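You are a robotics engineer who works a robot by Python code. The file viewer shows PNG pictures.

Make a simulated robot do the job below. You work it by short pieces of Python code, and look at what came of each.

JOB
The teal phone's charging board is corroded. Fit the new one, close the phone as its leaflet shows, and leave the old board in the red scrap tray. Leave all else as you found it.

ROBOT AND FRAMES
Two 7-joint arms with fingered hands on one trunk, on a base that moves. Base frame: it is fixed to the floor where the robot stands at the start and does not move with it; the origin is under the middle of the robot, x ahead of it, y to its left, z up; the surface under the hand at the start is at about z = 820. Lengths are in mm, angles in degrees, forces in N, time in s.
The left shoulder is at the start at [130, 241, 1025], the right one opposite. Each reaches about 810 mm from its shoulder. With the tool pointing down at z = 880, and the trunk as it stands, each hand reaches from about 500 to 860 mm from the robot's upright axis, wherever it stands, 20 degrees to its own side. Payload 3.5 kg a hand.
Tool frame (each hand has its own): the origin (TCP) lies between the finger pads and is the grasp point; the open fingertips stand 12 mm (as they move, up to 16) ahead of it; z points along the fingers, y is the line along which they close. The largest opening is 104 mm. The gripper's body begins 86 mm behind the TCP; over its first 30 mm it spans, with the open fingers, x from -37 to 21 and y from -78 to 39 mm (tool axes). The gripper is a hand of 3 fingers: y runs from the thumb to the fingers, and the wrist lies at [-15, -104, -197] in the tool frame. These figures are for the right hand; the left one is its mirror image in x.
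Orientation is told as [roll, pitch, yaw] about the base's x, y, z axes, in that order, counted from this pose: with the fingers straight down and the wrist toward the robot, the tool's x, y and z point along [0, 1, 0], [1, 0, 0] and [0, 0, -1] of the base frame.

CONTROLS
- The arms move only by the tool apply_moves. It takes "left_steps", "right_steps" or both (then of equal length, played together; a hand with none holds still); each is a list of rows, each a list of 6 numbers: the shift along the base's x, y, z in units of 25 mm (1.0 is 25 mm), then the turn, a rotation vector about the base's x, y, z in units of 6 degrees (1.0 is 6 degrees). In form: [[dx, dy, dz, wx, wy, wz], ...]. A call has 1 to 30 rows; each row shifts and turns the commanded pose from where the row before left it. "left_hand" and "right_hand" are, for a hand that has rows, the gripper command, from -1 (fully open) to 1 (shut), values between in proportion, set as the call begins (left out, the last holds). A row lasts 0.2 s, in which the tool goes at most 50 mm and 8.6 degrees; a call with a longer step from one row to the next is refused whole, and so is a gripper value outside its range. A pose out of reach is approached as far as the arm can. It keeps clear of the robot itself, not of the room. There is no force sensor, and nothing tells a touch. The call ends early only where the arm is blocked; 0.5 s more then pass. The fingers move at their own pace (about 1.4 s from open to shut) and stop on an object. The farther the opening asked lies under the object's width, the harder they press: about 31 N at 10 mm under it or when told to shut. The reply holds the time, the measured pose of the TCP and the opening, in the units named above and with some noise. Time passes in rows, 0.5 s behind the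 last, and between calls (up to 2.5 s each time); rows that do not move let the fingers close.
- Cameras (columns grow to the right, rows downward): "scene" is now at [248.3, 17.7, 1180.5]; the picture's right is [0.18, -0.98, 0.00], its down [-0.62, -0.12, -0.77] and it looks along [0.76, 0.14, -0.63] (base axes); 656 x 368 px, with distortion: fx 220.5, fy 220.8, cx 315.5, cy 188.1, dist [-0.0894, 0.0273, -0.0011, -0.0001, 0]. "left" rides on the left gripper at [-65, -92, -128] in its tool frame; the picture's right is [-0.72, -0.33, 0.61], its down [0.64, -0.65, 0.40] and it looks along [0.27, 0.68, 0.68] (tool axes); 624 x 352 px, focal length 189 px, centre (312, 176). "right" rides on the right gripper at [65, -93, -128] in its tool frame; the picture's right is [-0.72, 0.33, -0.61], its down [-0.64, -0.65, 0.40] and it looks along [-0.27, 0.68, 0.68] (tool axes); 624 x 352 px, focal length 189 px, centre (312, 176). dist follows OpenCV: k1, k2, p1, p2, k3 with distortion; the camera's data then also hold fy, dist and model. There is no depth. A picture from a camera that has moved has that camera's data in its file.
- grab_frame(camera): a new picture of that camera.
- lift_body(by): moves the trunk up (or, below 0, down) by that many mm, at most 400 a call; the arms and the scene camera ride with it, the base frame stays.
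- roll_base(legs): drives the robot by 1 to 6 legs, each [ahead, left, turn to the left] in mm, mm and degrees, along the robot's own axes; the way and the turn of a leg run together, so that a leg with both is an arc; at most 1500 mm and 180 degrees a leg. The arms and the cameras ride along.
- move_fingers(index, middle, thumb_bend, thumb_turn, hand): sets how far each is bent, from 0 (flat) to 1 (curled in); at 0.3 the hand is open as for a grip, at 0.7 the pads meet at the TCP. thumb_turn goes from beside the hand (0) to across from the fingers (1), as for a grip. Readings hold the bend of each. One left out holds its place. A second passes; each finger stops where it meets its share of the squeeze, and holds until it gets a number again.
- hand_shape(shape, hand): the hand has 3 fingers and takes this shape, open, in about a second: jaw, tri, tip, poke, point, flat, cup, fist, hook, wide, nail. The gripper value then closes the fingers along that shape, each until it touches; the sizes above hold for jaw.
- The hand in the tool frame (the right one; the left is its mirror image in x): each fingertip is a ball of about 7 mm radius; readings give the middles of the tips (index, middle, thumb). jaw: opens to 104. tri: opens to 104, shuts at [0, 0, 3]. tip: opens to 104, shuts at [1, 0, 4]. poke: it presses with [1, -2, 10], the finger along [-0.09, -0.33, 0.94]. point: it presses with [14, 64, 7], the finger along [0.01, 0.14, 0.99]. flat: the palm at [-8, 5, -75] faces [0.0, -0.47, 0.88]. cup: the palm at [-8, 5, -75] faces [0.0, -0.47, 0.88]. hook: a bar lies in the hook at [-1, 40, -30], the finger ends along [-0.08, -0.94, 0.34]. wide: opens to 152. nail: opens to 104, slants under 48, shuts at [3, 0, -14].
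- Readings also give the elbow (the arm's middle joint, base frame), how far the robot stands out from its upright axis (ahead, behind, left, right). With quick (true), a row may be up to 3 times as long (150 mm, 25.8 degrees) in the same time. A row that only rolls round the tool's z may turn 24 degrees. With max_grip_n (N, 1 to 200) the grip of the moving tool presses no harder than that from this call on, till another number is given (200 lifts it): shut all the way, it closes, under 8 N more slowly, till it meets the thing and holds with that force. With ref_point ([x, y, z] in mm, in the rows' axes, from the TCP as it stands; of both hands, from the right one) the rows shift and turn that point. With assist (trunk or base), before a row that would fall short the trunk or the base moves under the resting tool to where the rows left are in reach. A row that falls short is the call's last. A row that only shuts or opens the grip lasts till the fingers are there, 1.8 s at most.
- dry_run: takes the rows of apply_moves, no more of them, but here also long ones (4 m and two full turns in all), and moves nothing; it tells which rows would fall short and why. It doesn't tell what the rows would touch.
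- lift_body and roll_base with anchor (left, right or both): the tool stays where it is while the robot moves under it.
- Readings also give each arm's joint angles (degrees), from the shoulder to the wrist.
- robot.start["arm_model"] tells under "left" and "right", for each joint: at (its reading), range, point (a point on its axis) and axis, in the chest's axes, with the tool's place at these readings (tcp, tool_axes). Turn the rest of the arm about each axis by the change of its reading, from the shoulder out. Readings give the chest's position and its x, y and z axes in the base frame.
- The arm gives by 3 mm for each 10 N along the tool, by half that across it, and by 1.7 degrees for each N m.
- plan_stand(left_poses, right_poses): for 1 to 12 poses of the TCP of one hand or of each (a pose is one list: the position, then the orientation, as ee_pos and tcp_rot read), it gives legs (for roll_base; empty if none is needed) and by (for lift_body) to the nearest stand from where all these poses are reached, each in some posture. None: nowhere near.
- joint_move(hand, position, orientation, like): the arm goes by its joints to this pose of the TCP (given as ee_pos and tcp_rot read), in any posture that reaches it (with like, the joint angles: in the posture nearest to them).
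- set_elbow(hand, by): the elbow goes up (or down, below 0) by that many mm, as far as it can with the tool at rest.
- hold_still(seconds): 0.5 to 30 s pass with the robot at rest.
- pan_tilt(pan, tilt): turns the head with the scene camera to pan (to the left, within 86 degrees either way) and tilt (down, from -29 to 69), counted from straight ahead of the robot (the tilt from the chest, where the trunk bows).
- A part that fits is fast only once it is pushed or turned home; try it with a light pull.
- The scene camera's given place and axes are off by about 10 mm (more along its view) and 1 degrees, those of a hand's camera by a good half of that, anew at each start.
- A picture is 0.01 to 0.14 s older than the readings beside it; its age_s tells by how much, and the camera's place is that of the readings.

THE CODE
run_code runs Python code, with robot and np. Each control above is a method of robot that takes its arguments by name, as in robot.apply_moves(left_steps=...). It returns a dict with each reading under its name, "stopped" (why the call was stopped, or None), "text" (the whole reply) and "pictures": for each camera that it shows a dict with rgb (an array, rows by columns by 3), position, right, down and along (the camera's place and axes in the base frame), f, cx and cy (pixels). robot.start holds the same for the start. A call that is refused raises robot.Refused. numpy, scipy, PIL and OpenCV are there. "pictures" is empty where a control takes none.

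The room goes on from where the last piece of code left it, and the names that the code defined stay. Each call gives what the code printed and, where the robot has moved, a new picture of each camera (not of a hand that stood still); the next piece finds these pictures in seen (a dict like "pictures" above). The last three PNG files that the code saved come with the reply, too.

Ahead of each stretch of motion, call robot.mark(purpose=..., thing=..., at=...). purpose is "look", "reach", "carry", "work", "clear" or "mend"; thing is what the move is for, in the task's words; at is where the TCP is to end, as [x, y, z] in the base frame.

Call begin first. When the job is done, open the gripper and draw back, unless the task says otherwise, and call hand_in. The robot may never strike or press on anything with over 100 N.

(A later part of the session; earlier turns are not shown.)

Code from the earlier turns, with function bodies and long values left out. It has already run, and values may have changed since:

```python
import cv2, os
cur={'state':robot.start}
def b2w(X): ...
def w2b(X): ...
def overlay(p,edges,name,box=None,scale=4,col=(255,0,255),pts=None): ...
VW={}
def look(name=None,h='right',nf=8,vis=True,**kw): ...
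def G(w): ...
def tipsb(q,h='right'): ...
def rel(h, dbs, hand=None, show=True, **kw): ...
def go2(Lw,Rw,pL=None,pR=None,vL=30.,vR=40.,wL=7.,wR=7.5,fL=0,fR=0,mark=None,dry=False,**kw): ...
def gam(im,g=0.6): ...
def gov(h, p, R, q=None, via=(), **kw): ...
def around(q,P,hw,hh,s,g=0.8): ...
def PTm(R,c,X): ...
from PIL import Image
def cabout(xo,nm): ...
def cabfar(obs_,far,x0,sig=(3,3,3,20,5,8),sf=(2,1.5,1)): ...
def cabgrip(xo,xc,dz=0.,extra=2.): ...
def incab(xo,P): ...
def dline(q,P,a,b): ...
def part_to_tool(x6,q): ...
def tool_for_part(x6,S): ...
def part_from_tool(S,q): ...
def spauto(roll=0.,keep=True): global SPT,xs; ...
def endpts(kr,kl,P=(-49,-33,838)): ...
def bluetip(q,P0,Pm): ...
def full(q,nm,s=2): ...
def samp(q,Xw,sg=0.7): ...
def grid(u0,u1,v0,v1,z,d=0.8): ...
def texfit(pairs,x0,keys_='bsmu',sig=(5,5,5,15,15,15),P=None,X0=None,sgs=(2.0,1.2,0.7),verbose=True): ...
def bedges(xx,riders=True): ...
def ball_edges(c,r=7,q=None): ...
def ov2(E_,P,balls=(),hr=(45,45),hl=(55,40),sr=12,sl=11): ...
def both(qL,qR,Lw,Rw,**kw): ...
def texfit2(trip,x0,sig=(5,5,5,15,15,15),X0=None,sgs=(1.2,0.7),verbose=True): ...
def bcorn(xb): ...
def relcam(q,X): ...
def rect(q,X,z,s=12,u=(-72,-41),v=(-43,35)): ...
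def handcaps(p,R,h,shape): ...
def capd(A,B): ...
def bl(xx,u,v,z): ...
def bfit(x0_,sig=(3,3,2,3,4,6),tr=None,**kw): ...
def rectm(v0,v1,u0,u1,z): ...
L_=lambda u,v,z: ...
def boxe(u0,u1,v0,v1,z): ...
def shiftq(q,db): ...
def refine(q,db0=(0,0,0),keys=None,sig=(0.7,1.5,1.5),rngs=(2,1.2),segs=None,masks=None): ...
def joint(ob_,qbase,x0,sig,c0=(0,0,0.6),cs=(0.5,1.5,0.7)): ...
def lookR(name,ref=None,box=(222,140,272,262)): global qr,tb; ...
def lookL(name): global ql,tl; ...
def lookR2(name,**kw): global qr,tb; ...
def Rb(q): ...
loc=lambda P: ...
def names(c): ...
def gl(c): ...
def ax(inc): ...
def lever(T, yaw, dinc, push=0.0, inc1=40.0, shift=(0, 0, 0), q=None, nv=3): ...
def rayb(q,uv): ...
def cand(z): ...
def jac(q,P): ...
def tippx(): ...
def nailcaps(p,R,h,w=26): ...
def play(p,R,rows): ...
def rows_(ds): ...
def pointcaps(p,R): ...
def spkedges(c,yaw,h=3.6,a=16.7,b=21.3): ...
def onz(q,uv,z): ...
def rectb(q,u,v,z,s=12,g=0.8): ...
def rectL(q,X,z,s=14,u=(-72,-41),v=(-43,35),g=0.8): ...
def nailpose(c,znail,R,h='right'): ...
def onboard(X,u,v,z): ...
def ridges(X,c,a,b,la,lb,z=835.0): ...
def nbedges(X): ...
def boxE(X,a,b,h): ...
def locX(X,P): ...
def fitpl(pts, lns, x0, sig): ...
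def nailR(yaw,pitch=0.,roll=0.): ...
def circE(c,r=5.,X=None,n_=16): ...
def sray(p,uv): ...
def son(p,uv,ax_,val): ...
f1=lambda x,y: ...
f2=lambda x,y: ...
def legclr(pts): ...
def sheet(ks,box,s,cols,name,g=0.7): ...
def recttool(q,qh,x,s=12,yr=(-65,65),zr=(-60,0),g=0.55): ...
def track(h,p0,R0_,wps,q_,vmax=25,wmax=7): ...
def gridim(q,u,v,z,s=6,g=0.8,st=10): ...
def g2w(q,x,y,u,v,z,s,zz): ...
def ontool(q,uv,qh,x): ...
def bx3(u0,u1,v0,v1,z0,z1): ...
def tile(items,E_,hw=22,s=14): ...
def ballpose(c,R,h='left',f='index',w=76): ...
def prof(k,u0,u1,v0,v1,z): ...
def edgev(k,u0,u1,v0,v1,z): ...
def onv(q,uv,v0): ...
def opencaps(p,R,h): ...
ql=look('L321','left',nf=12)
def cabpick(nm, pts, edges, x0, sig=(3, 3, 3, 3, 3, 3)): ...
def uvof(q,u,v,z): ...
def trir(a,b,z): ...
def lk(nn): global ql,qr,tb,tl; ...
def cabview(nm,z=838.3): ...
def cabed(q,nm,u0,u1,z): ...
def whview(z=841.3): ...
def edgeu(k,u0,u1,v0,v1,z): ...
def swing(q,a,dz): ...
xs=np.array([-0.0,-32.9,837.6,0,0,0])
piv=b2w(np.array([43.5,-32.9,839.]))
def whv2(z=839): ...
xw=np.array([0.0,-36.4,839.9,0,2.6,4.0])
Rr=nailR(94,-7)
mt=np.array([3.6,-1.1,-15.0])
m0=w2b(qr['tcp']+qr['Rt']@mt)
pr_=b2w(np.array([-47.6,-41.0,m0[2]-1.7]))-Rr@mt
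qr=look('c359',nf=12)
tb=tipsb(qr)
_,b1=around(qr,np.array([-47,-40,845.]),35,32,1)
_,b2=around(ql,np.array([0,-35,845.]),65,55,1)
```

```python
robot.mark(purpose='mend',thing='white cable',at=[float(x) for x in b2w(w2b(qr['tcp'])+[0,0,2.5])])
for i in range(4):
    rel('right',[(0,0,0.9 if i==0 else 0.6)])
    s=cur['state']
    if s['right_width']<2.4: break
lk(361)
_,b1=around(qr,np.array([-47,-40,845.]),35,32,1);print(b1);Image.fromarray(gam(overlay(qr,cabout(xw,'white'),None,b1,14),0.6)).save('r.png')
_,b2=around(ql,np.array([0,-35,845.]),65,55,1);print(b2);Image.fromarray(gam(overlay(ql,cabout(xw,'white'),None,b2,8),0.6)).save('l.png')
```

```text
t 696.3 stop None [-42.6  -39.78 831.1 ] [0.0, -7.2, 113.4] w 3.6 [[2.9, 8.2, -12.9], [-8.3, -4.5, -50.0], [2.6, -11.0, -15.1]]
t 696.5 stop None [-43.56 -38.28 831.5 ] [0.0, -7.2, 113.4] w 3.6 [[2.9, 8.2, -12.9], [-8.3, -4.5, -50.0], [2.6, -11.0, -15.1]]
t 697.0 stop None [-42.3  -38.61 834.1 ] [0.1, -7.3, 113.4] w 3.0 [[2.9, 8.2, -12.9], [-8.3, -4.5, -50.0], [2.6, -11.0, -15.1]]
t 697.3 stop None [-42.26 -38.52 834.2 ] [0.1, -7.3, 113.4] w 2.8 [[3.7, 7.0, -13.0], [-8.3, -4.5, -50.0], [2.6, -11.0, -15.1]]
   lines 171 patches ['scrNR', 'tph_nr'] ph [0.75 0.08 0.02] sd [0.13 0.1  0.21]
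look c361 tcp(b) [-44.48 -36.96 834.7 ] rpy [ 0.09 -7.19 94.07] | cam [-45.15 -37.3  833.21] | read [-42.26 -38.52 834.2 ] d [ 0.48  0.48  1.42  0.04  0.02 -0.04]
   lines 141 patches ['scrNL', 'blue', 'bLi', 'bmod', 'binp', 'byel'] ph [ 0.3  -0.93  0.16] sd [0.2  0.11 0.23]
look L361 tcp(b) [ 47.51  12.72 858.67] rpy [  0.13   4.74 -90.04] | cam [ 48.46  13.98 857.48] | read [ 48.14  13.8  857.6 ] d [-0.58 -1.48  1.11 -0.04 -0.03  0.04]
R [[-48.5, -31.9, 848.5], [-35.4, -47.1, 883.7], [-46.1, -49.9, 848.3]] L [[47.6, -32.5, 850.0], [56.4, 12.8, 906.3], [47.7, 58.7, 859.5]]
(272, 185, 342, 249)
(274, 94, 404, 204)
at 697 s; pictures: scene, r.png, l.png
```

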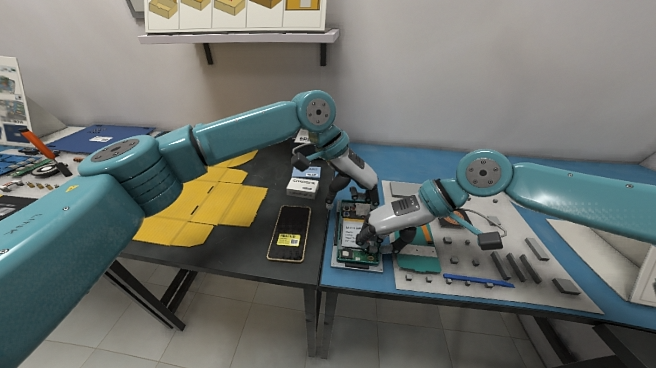

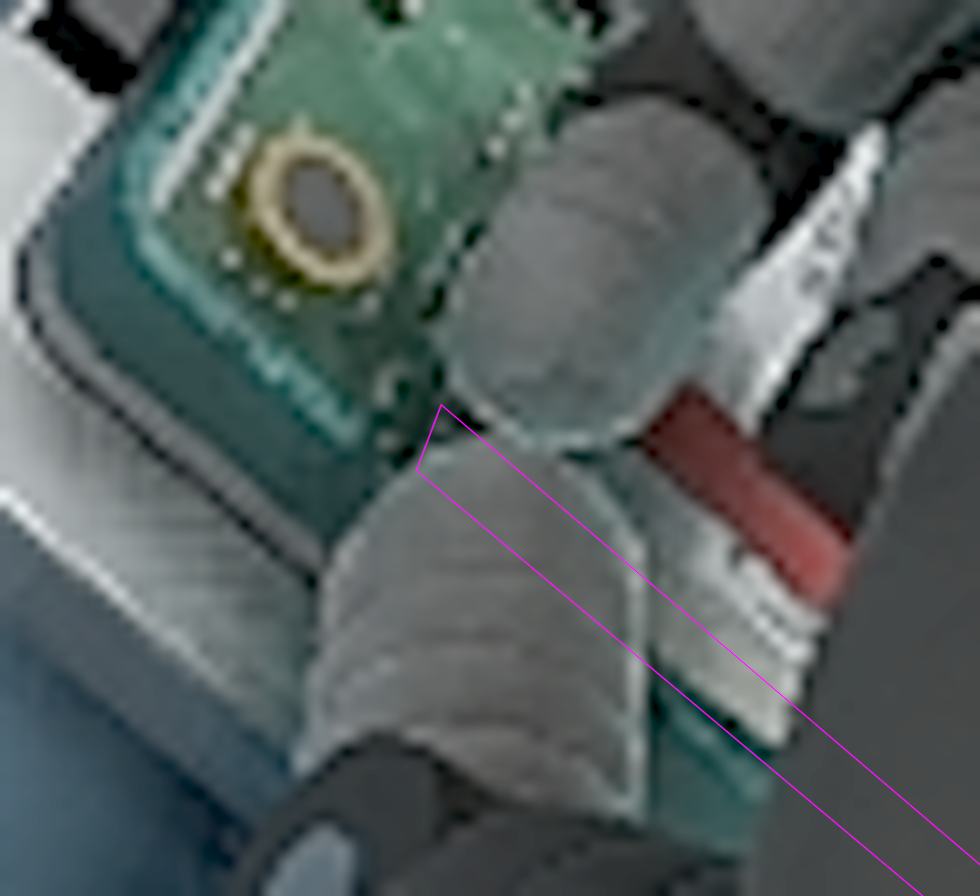

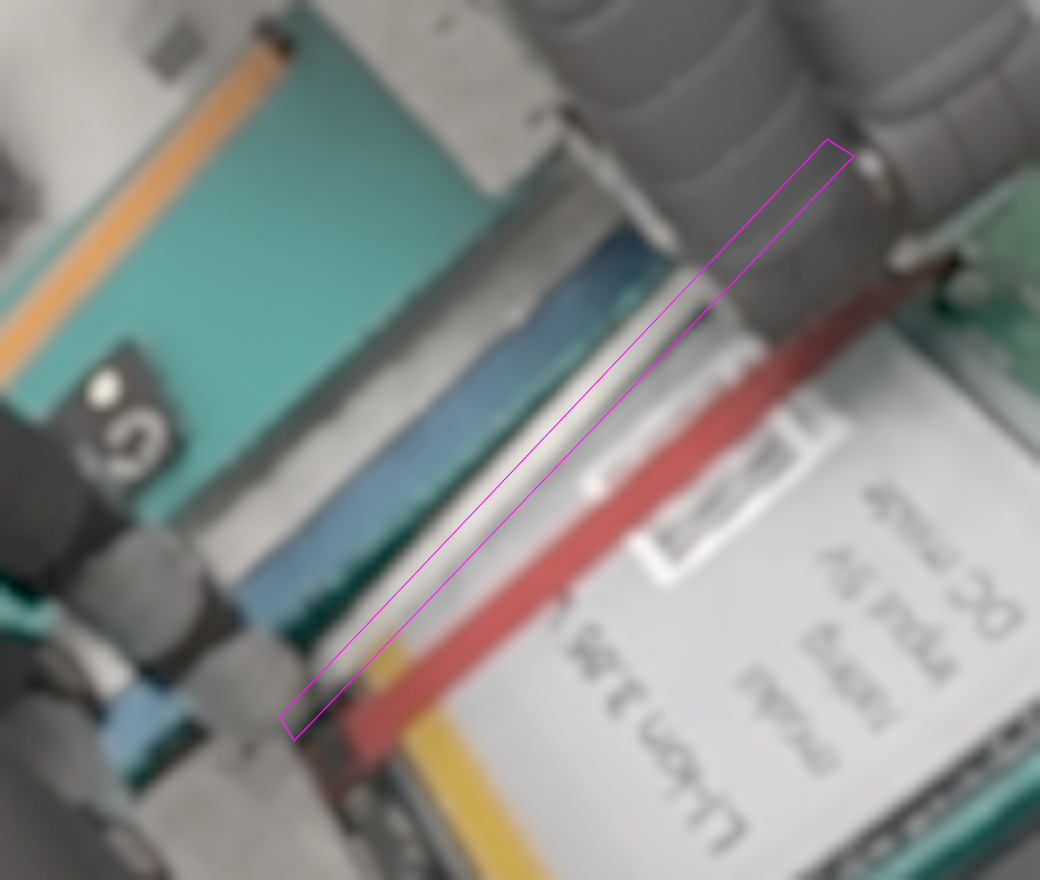

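```python
import inspect
lk(362);whv2(839)
Image.fromarray(np.vstack([gam(qr['rgb'],0.7),gam(ql['rgb'],0.7)])).resize((1248,1408),Image.LANCZOS).save('a.png')
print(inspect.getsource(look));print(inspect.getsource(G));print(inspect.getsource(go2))
```

```text
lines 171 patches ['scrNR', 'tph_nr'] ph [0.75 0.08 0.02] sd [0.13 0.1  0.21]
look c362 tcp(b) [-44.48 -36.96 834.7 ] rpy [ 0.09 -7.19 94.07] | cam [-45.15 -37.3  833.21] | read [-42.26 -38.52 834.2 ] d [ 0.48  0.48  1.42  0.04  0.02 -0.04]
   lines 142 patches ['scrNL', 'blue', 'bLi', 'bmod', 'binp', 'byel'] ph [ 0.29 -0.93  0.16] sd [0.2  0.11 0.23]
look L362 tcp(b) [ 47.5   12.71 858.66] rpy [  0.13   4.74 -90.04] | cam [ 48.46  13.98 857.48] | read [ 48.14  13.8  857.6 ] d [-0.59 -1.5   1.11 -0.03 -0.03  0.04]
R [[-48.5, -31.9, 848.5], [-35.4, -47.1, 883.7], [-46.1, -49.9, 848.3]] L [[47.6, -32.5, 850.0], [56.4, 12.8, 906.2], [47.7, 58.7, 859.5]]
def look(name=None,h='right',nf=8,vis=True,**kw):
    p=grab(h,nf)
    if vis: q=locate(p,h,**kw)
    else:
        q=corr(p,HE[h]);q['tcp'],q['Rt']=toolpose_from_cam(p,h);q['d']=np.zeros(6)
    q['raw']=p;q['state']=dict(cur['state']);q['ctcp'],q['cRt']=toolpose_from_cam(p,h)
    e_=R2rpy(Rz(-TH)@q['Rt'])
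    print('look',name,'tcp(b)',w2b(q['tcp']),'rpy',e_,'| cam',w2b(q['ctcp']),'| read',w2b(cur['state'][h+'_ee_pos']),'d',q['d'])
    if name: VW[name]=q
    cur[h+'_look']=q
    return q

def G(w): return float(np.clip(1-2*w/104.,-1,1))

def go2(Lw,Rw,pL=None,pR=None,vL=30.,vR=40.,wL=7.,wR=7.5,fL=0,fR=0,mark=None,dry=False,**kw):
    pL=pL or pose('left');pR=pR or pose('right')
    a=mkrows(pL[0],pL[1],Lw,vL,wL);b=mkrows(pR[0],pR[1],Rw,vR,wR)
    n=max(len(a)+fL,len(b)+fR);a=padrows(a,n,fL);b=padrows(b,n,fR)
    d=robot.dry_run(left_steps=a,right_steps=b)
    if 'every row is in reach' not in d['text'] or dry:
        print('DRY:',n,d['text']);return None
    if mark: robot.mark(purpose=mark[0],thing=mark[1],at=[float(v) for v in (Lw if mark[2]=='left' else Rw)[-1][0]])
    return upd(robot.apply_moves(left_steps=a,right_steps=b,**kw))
at 697 s; pictures: r.png, l.png, a.png
```

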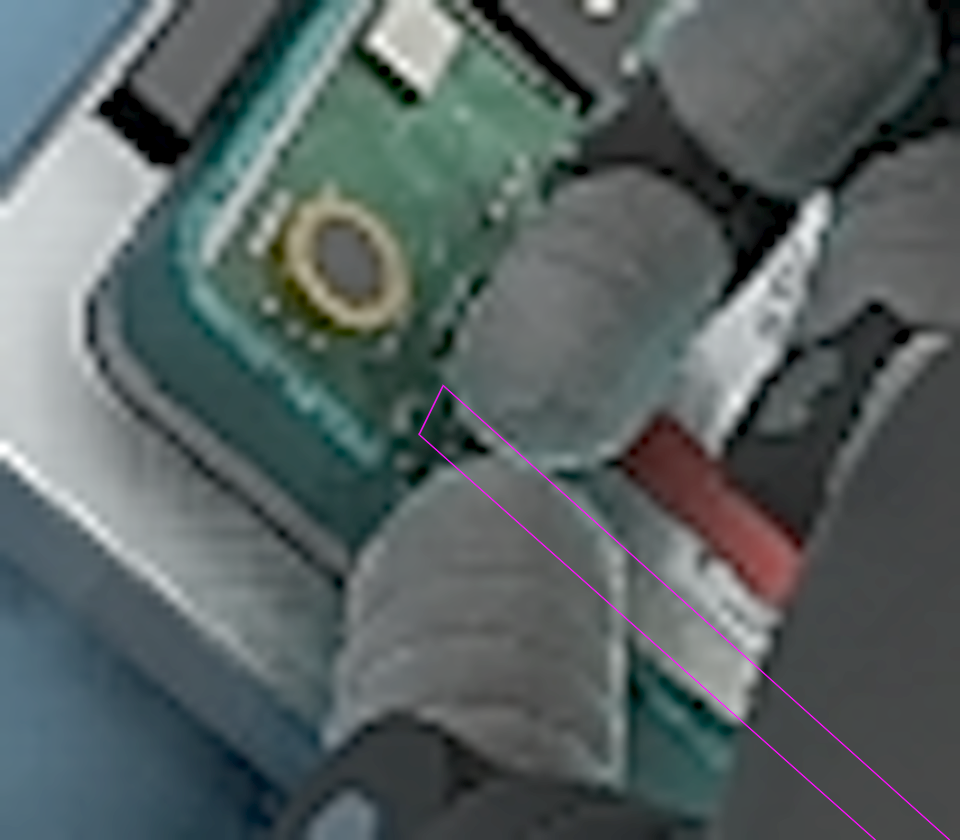

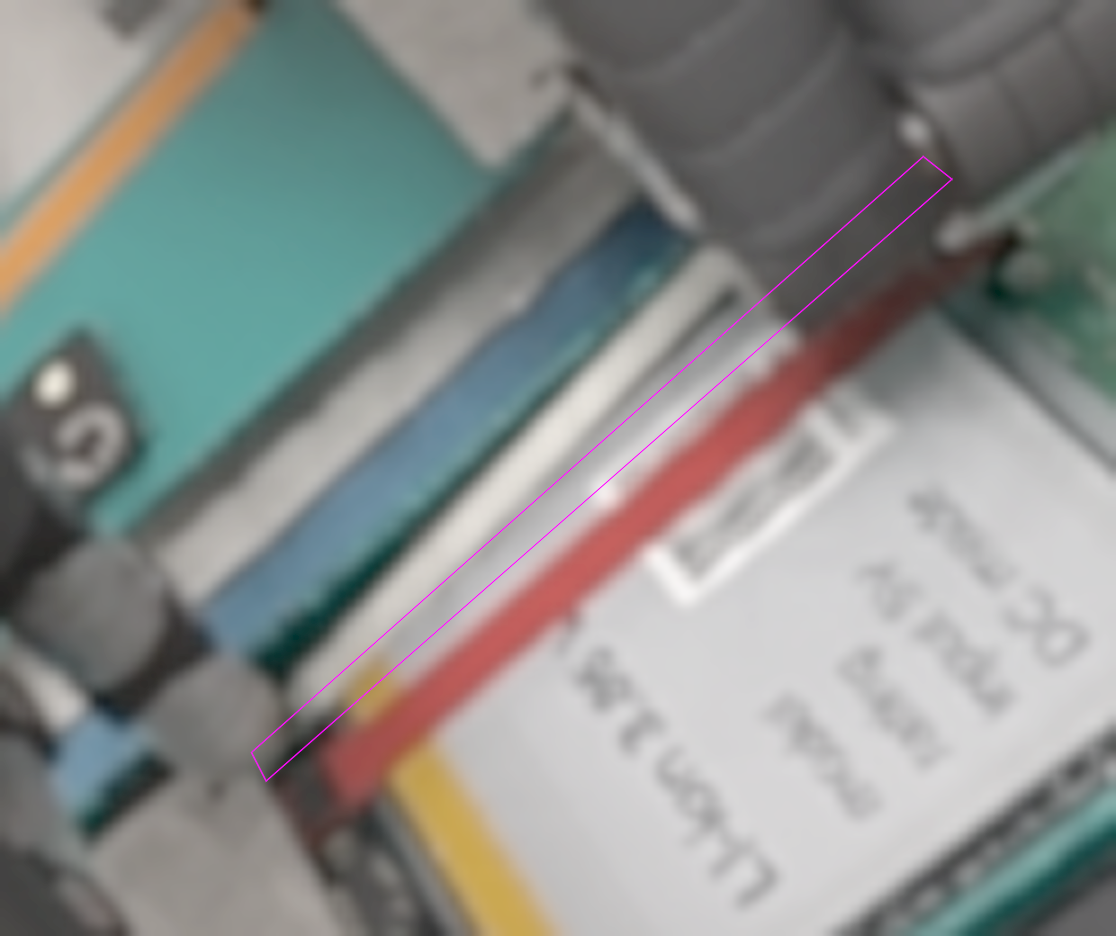

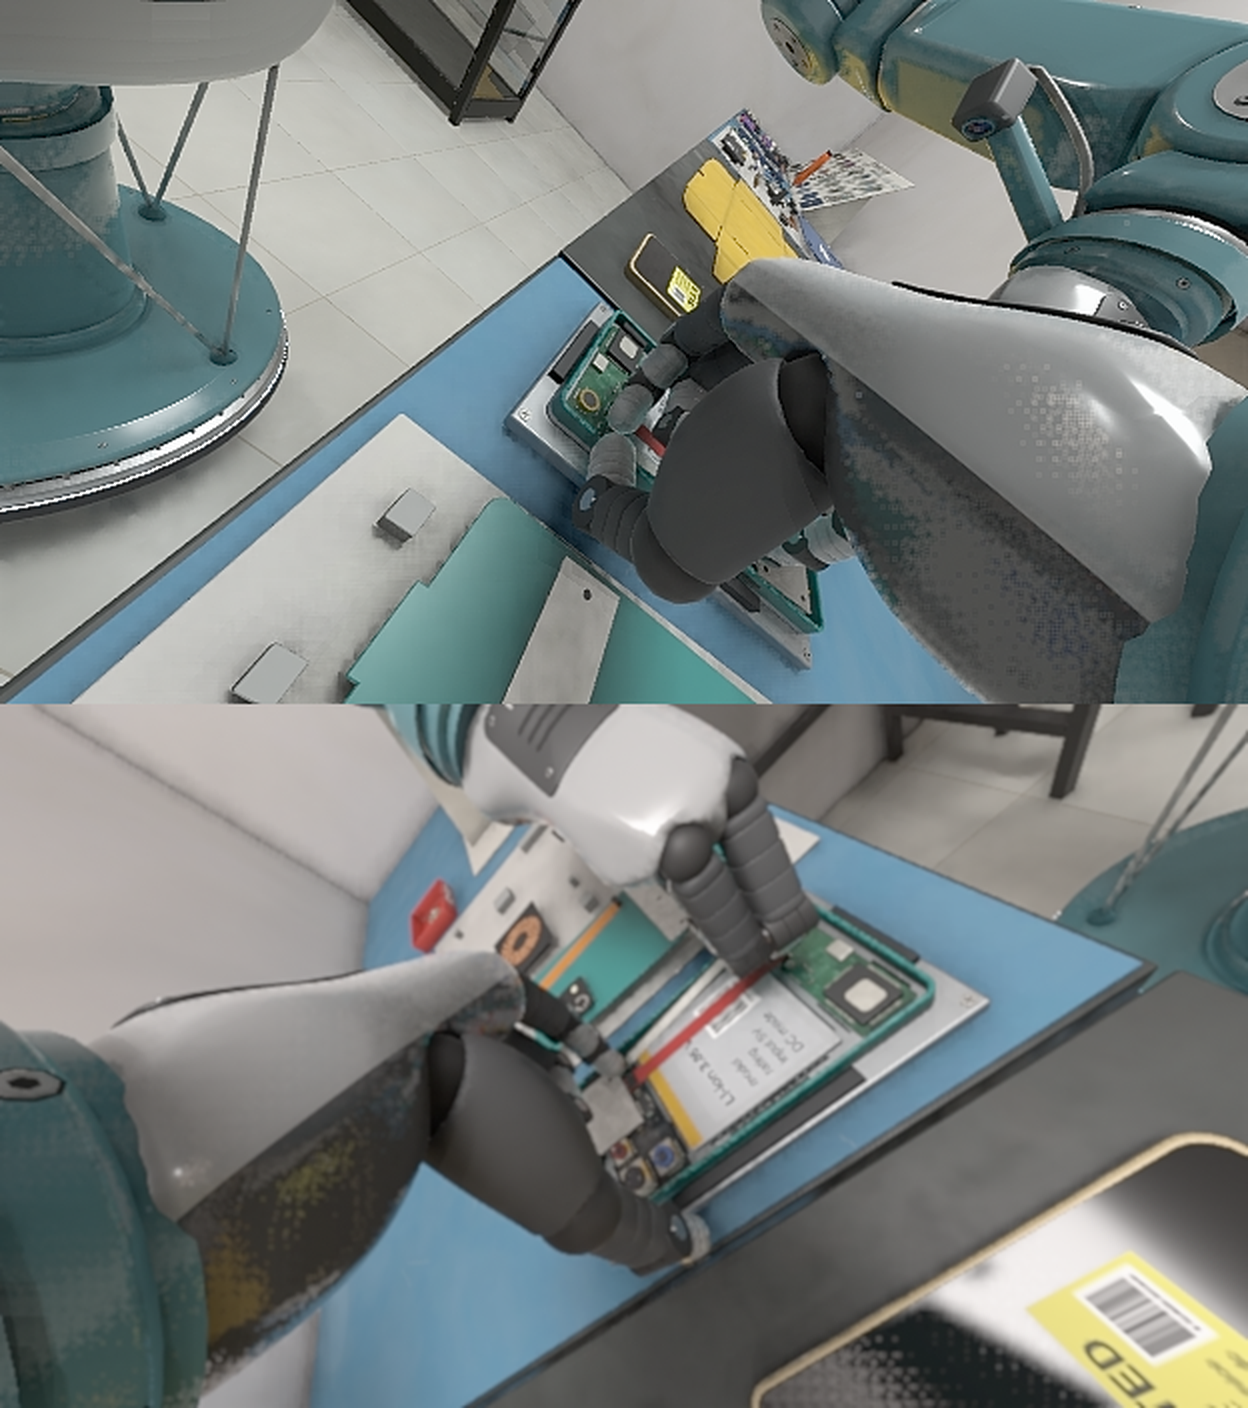

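```python
print(xw,xs,piv)
for c in nailcaps(qr['tcp'],qr['Rt'],'right',2.8): print([np.round(w2b(a),1) if np.size(a)==3 else a for a in c])
print([k for k in VW.keys()][-24:])
```

```text
[  0.  -36.4 839.9   0.    2.6   4. ] [ -0.  -32.9 837.6   0.    0.    0. ] [701.92 153.28 839.  ]
[array([-47.9, -30.4, 850.2]), array([-51.8,  -4.7, 861. ]), 9]
[array([-51.8,  -4.7, 861. ]), array([-52.6,  -5.9, 894.1]), 11]
[array([-52.6,  -5.9, 894.1]), array([-51.4, -22.6, 917.2]), 11]
[array([-33.6, -34.3, 860.1]), array([-35.9,  -2.1, 867.2]), 9]
[array([-35.9,  -2.1, 867.2]), array([-31.4, -21.2, 917.2]), 11]
[array([-45.7, -47.5, 848. ]), array([-41.4, -79. , 859.6]), 10]
[array([-41.4, -79. , 859.6]), array([-40.3, -93.3, 923.3]), 18]
[array([-36.2, -38.3, 930.2]), array([-31.8, -99.6, 937.6]), 30]
[array([-31.8, -99.6, 937.6]), array([ -20.1, -163.4, 1017.1]), 42]
[array([-101.4, -149.6,  950.2]), array([-105.4, -163.3,  960.6]), 28]
[array([-100.8, -158. ,  961.2]), array([ -35.9, -153.4, 1001.4]), 14]
['L349', 'c350', 'L350', 'c351', 'L351', 'c352', 'L352', 'c353', 'L353', 'c354', 'L354', 'c355', 'L355', 'c356', 'c357', 'c358', 'L358', 'c359', 'c360', 'L360', 'c361', 'L361', 'c362', 'L362']
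at 697 s; pictures: none, as the robot has not moved
```

```python
ims=[]
for k in ['c350','c352','c354','c355','c356','c357','c358','c359','c360']:
    q=VW[k];_,b=around(q,np.array([-47,-38,840.]),26,22,1)
    im=np.ascontiguousarray(gam(overlay(q,[],None,b,9),0.6));im=cv2.resize(im,(468,396));cv2.putText(im,k+' '+str(w2b(q['tcp']).round(0)),(5,15),0,0.5,(255,255,0),1);ims.append(im)
Image.fromarray(np.vstack([np.hstack(ims[i:i+3]) for i in (0,3,6)])).save('a.png')
ims=[]
for k in ['L349','L350','L352','L354','L355','L358','L360','L361','L362']:
    q=VW[k];_,b=around(q,np.array([-30,-38,840.]),30,26,1)
    im=np.ascontiguousarray(gam(overlay(q,[],None,b,8),0.6));im=cv2.resize(im,(468,396));cv2.putText(im,k+' '+str(w2b(q['tcp']).round(0)),(5,15),0,0.5,(255,255,0),1);ims.append(im)
Image.fromarray(np.vstack([np.hstack(ims[i:i+3]) for i in (0,3,6)])).save('l.png')
```

```text
at 697 s; pictures: a.png, l.png
```

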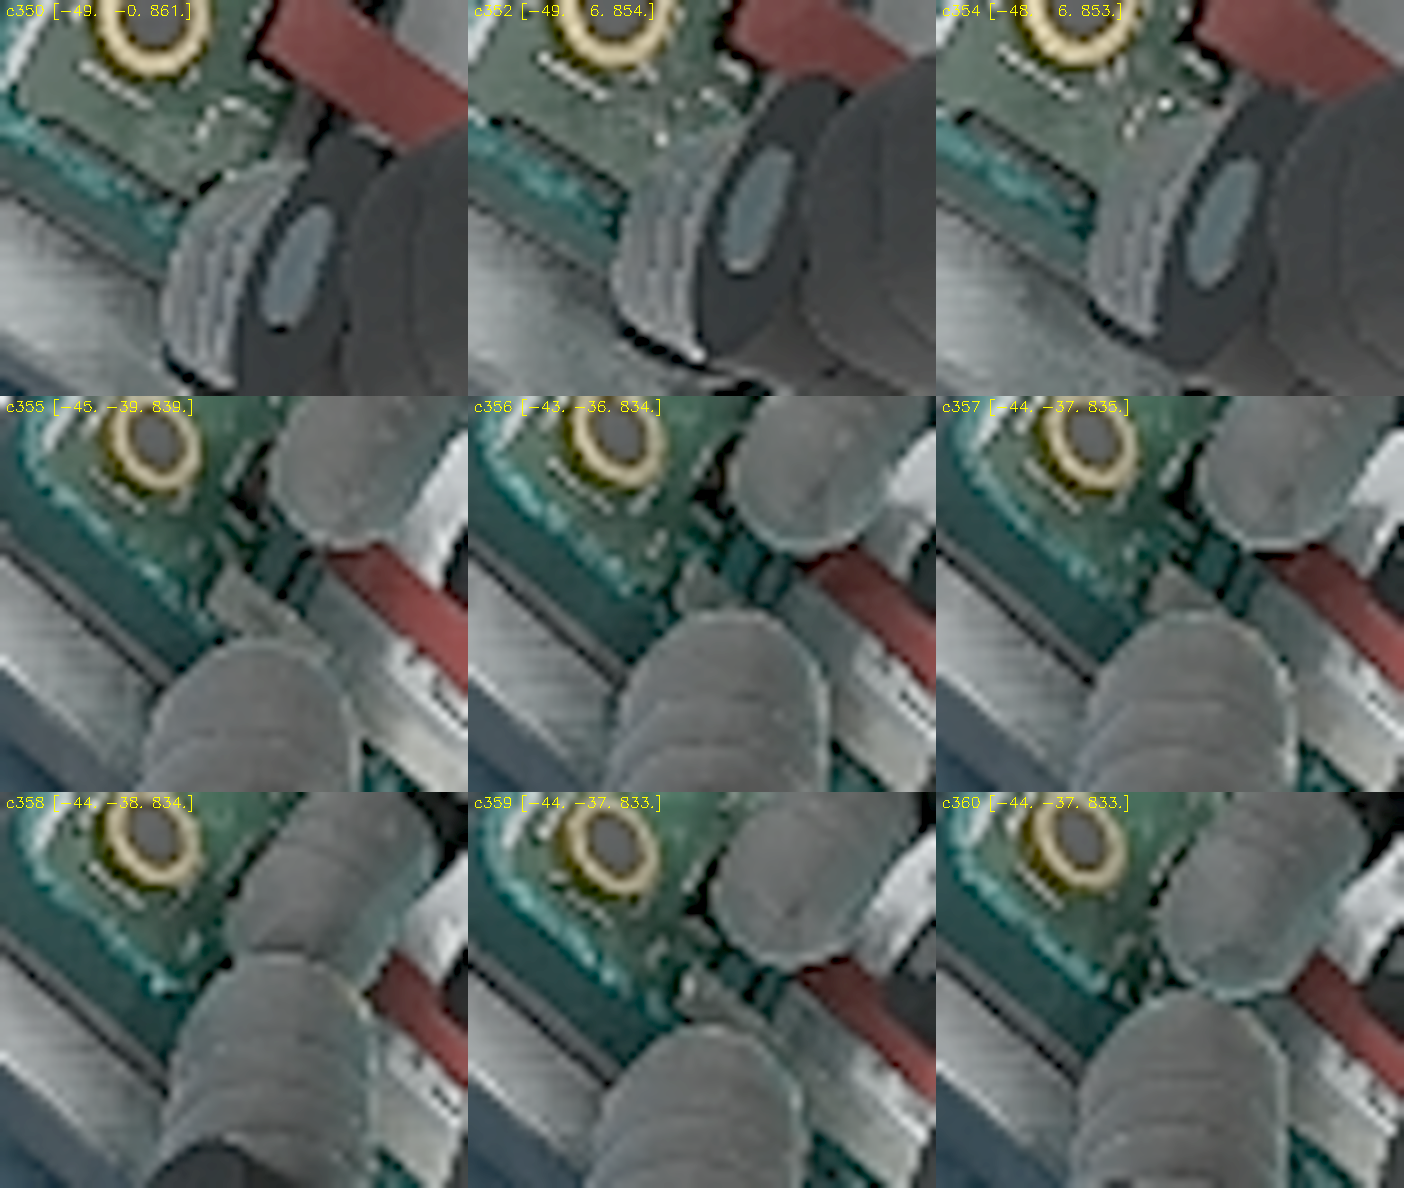

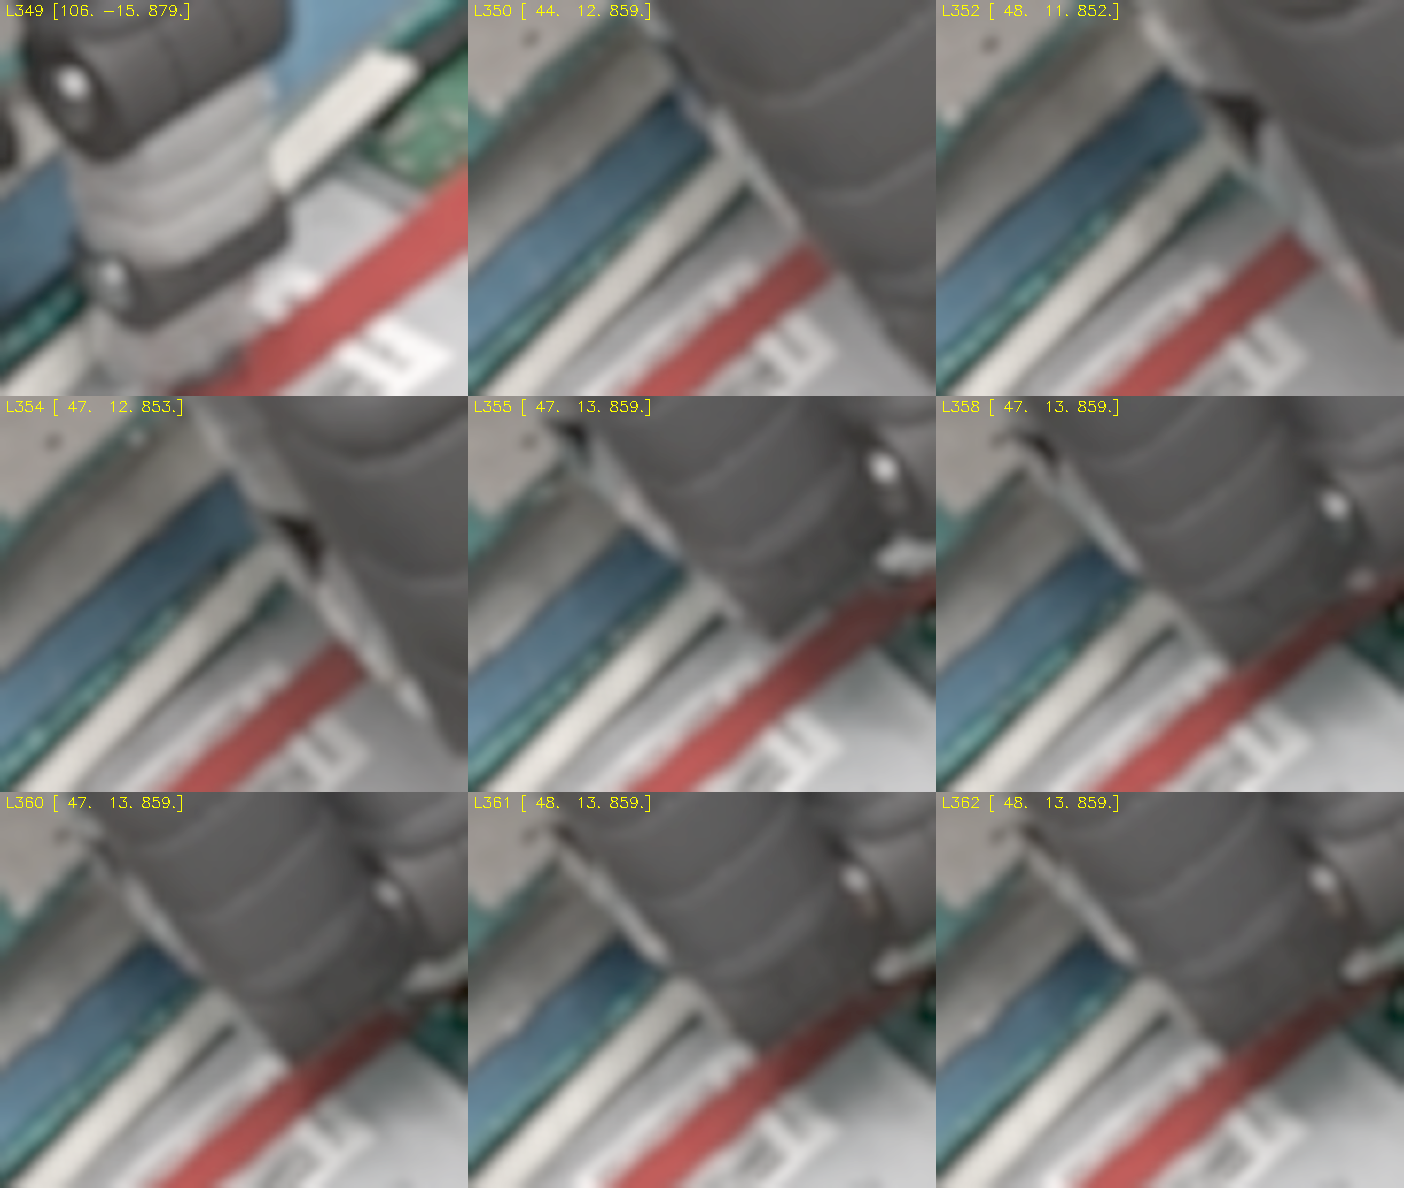

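```python
def tippose(c,R,h='right',i=0): return b2w(np.array(c,float))-R@np.array(cur['state'][h+'_fingertips'][i])
robot.mark(purpose='mend',thing='white cable',at=[float(v) for v in qr['tcp']-[0,0,2.1]])
rel('right',[(0,0,-2.1)])
rel('right',[(0,0,0),(0,0,0),(0,0,0)],hand=G(30),max_grip_n=5)
lk(363)
R_=nailR(90,4);p_=tippose((-39.0,-27.5,847.0),R_);print(w2b(p_))
print(capd(nailcaps(p_,R_,'right',30),opencaps(ql['tcp'],ql['Rt'],'left')))
whv2(839)
```

```text
t 697.9 stop None [-42.94 -39.24 832.8 ] [0.0, -7.3, 113.4] w 2.8 [[3.7, 7.0, -13.0], [-8.3, -4.5, -50.0], [2.6, -11.0, -15.1]]
t 699.3 stop None [-42.7  -40.38 832.7 ] [0.0, -7.3, 113.4] w 29.4 [[2.4, 22.3, -13.0], [-8.8, -4.3, -46.9], [1.8, -23.3, -15.2]]
   lines 176 patches ['scrNR', 'tph_nr'] ph [0.75 0.08 0.02] sd [0.13 0.09 0.14]
look c363 tcp(b) [-44.3  -38.17 832.89] rpy [ 0.04 -7.3  94.05] | cam [-43.99 -39.37 833.77] | read [-42.7  -40.38 832.7 ] d [-0.8   1.06 -0.86 -0.01  0.01 -0.06]
   lines 140 patches ['scrNL', 'blue', 'bLi', 'bmod', 'binp', 'byel'] ph [0.46 0.05 0.05] sd [0.2  0.11 0.23]
look L363 tcp(b) [ 47.51  12.62 858.88] rpy [  0.13   4.77 -90.04] | cam [ 48.43  13.9  857.48] | read [ 48.05  13.83 857.6 ] d [-0.53 -1.56  1.37 -0.   -0.02  0.04]
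R [[-48.1, -17.9, 848.6], [-34.8, -47.7, 878.9], [-44.3, -63.3, 845.0]] L [[47.6, -32.6, 850.2], [56.4, 12.7, 906.5], [47.8, 58.6, 859.7]]
[-36.6  -50.65 835.59]
(np.float64(29.8), 7, 2)
at 699 s; pictures: scene, right, r.png, l.png, a.png
```

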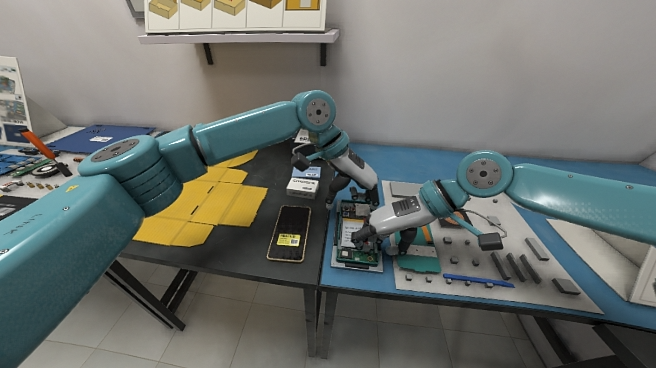

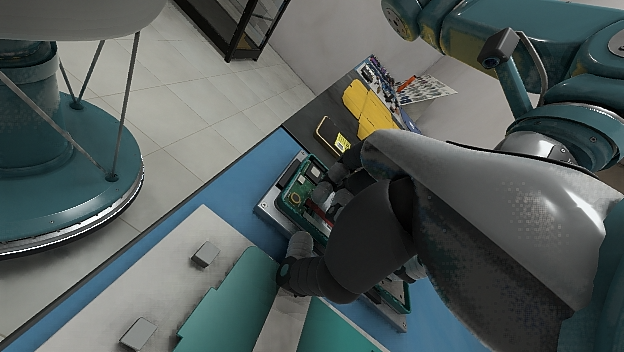

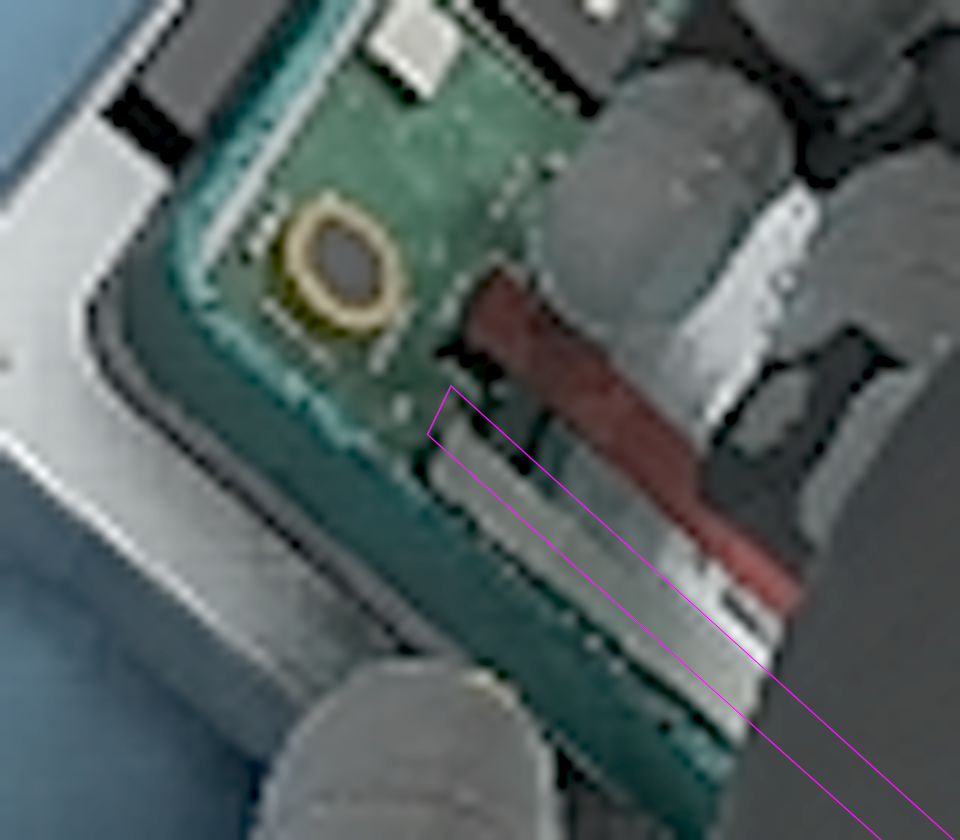

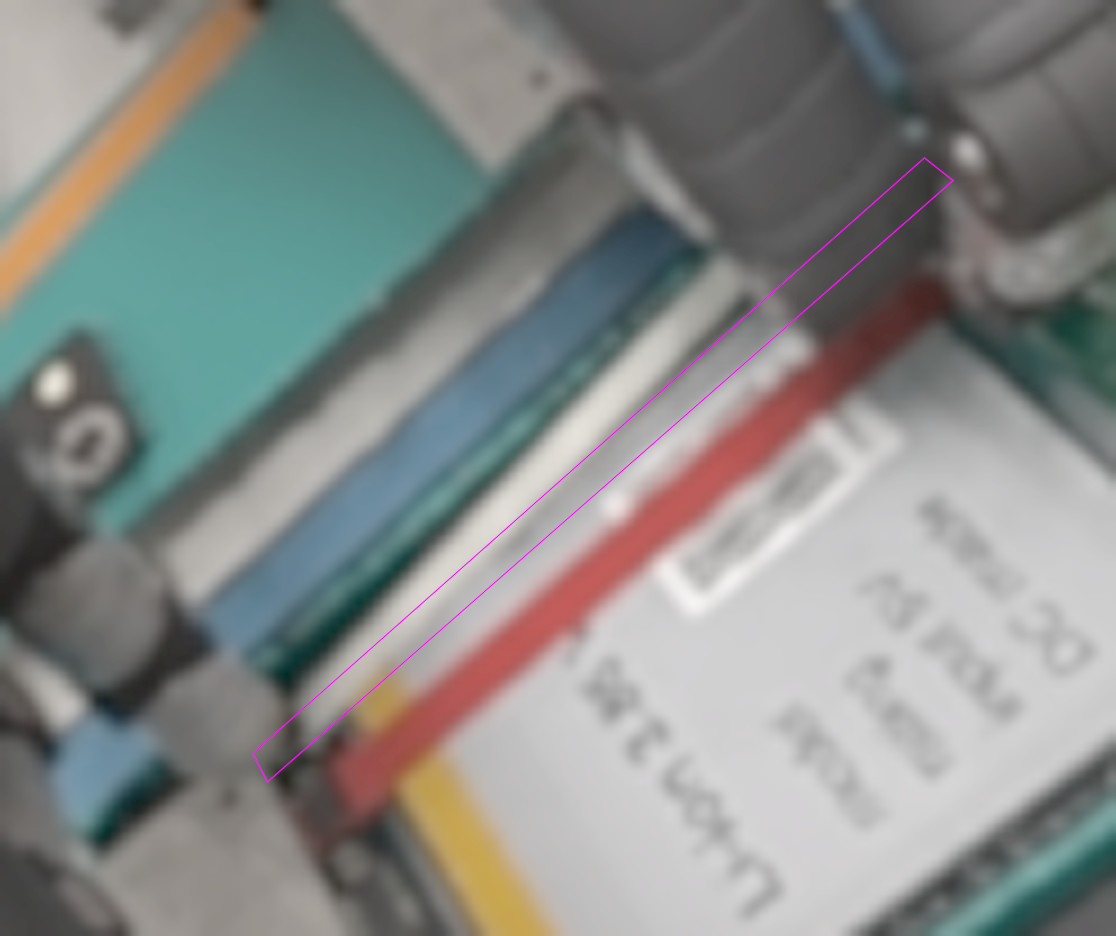

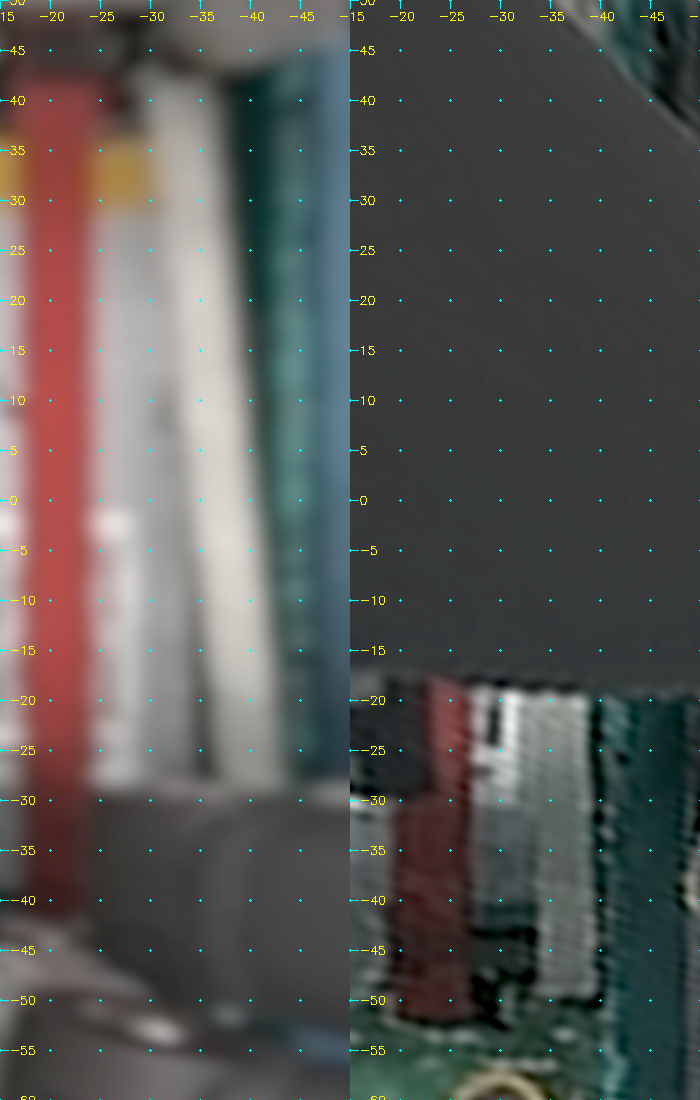

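```python
_,b1=around(qr,np.array([-38,-38,841.]),24,22,1);print(b1)
Image.fromarray(gam(overlay(qr,cabout(xw,'white'),None,b1,20),0.6)).save('r.png')
_,b2=around(ql,np.array([10,-36,840.]),40,36,1);print(b2)
Image.fromarray(gam(overlay(ql,cabout(xw,'white'),None,b2,13),0.7)).save('l.png')
```

```text
(290, 200, 338, 244)
(294, 121, 374, 193)
at 699 s; pictures: r.png, l.png
```

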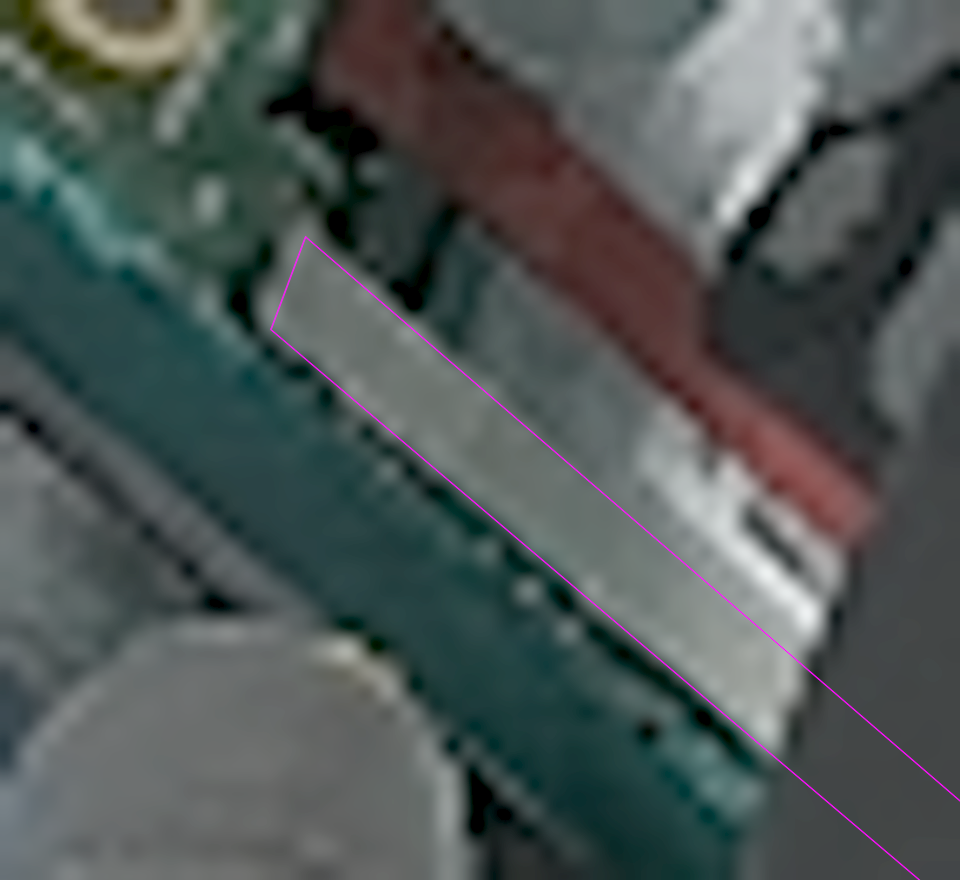

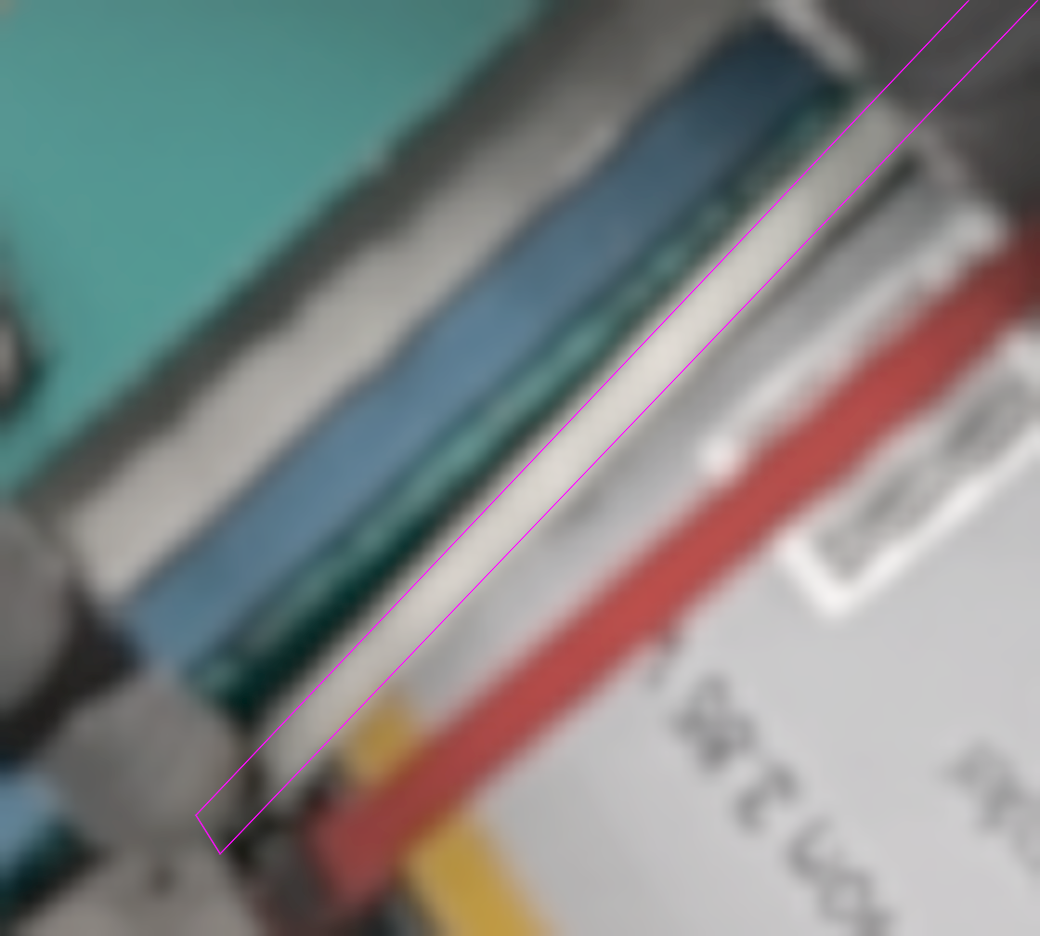

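```python
R_=nailR(90,4)
p0_=tippose((-39.0,-25.0,847.2),R_);p_=tippose((-39.0,-30.5,846.8),R_)
gov('right',p_,R_,qr,via=[(p0_,R_)],vmax=6,wmax=5,mark=('reach','white cable'))
lk(364)
def whv3():
    _,b1=around(qr,np.array([-42,-35,841.]),30,27,1)
    Image.fromarray(gam(overlay(qr,cabout(xw,'white')+ball_edges(tb[0],7,qr),None,b1,16),0.6)).save('r.png')
    _,b2=around(ql,np.array([5,-36,840.]),44,40,1);print(b1,b2)
    Image.fromarray(gam(overlay(ql,cabout(xw,'white'),None,b2,11),0.7)).save('l.png')
whv3()
```

```text
t 700.8 [-35.49 -53.7  835.9 ] [0.0, 4.3, 109.2] w 29.4 [[2.4, 22.3, -13.0], [-8.8, -4.3, -46.9], [1.8, -23.3, -15.2]] [0.7, 0.93, 0.5, 1.0]
   lines 174 patches ['lab', 'lab2', 'scrNR', 'tph_nr'] ph [0.75 0.08 0.02] sd [0.15 0.11 0.14]
look c364 tcp(b) [-37.52 -52.93 836.66] rpy [-0.07  4.17 89.92] | cam [-38.18 -53.52 835.42] | read [-35.49 -53.7  835.9 ] d [ 0.27  0.82  1.24 -0.   -0.02 -0.08]
   lines 150 patches ['scrNL', 'blue', 'bLi', 'bmod', 'binp', 'byel'] ph [0.39 0.05 0.03] sd [0.19 0.11 0.22]
look L364 tcp(b) [ 47.38  12.58 859.08] rpy [  0.14   4.78 -90.04] | cam [ 48.26  13.85 857.81] | read [ 47.92  13.77 857.9 ] d [-0.46 -1.56  1.27  0.   -0.    0.04]
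R [[-39.9, -29.7, 848.0], [-28.8, -53.8, 883.8], [-39.4, -75.1, 853.5]] L [[47.5, -32.7, 850.4], [56.3, 12.6, 906.7], [47.6, 58.6, 859.9]]
(279, 172, 339, 226) (294, 114, 382, 194)
at 701 s; pictures: scene, right, r.png, l.png
```

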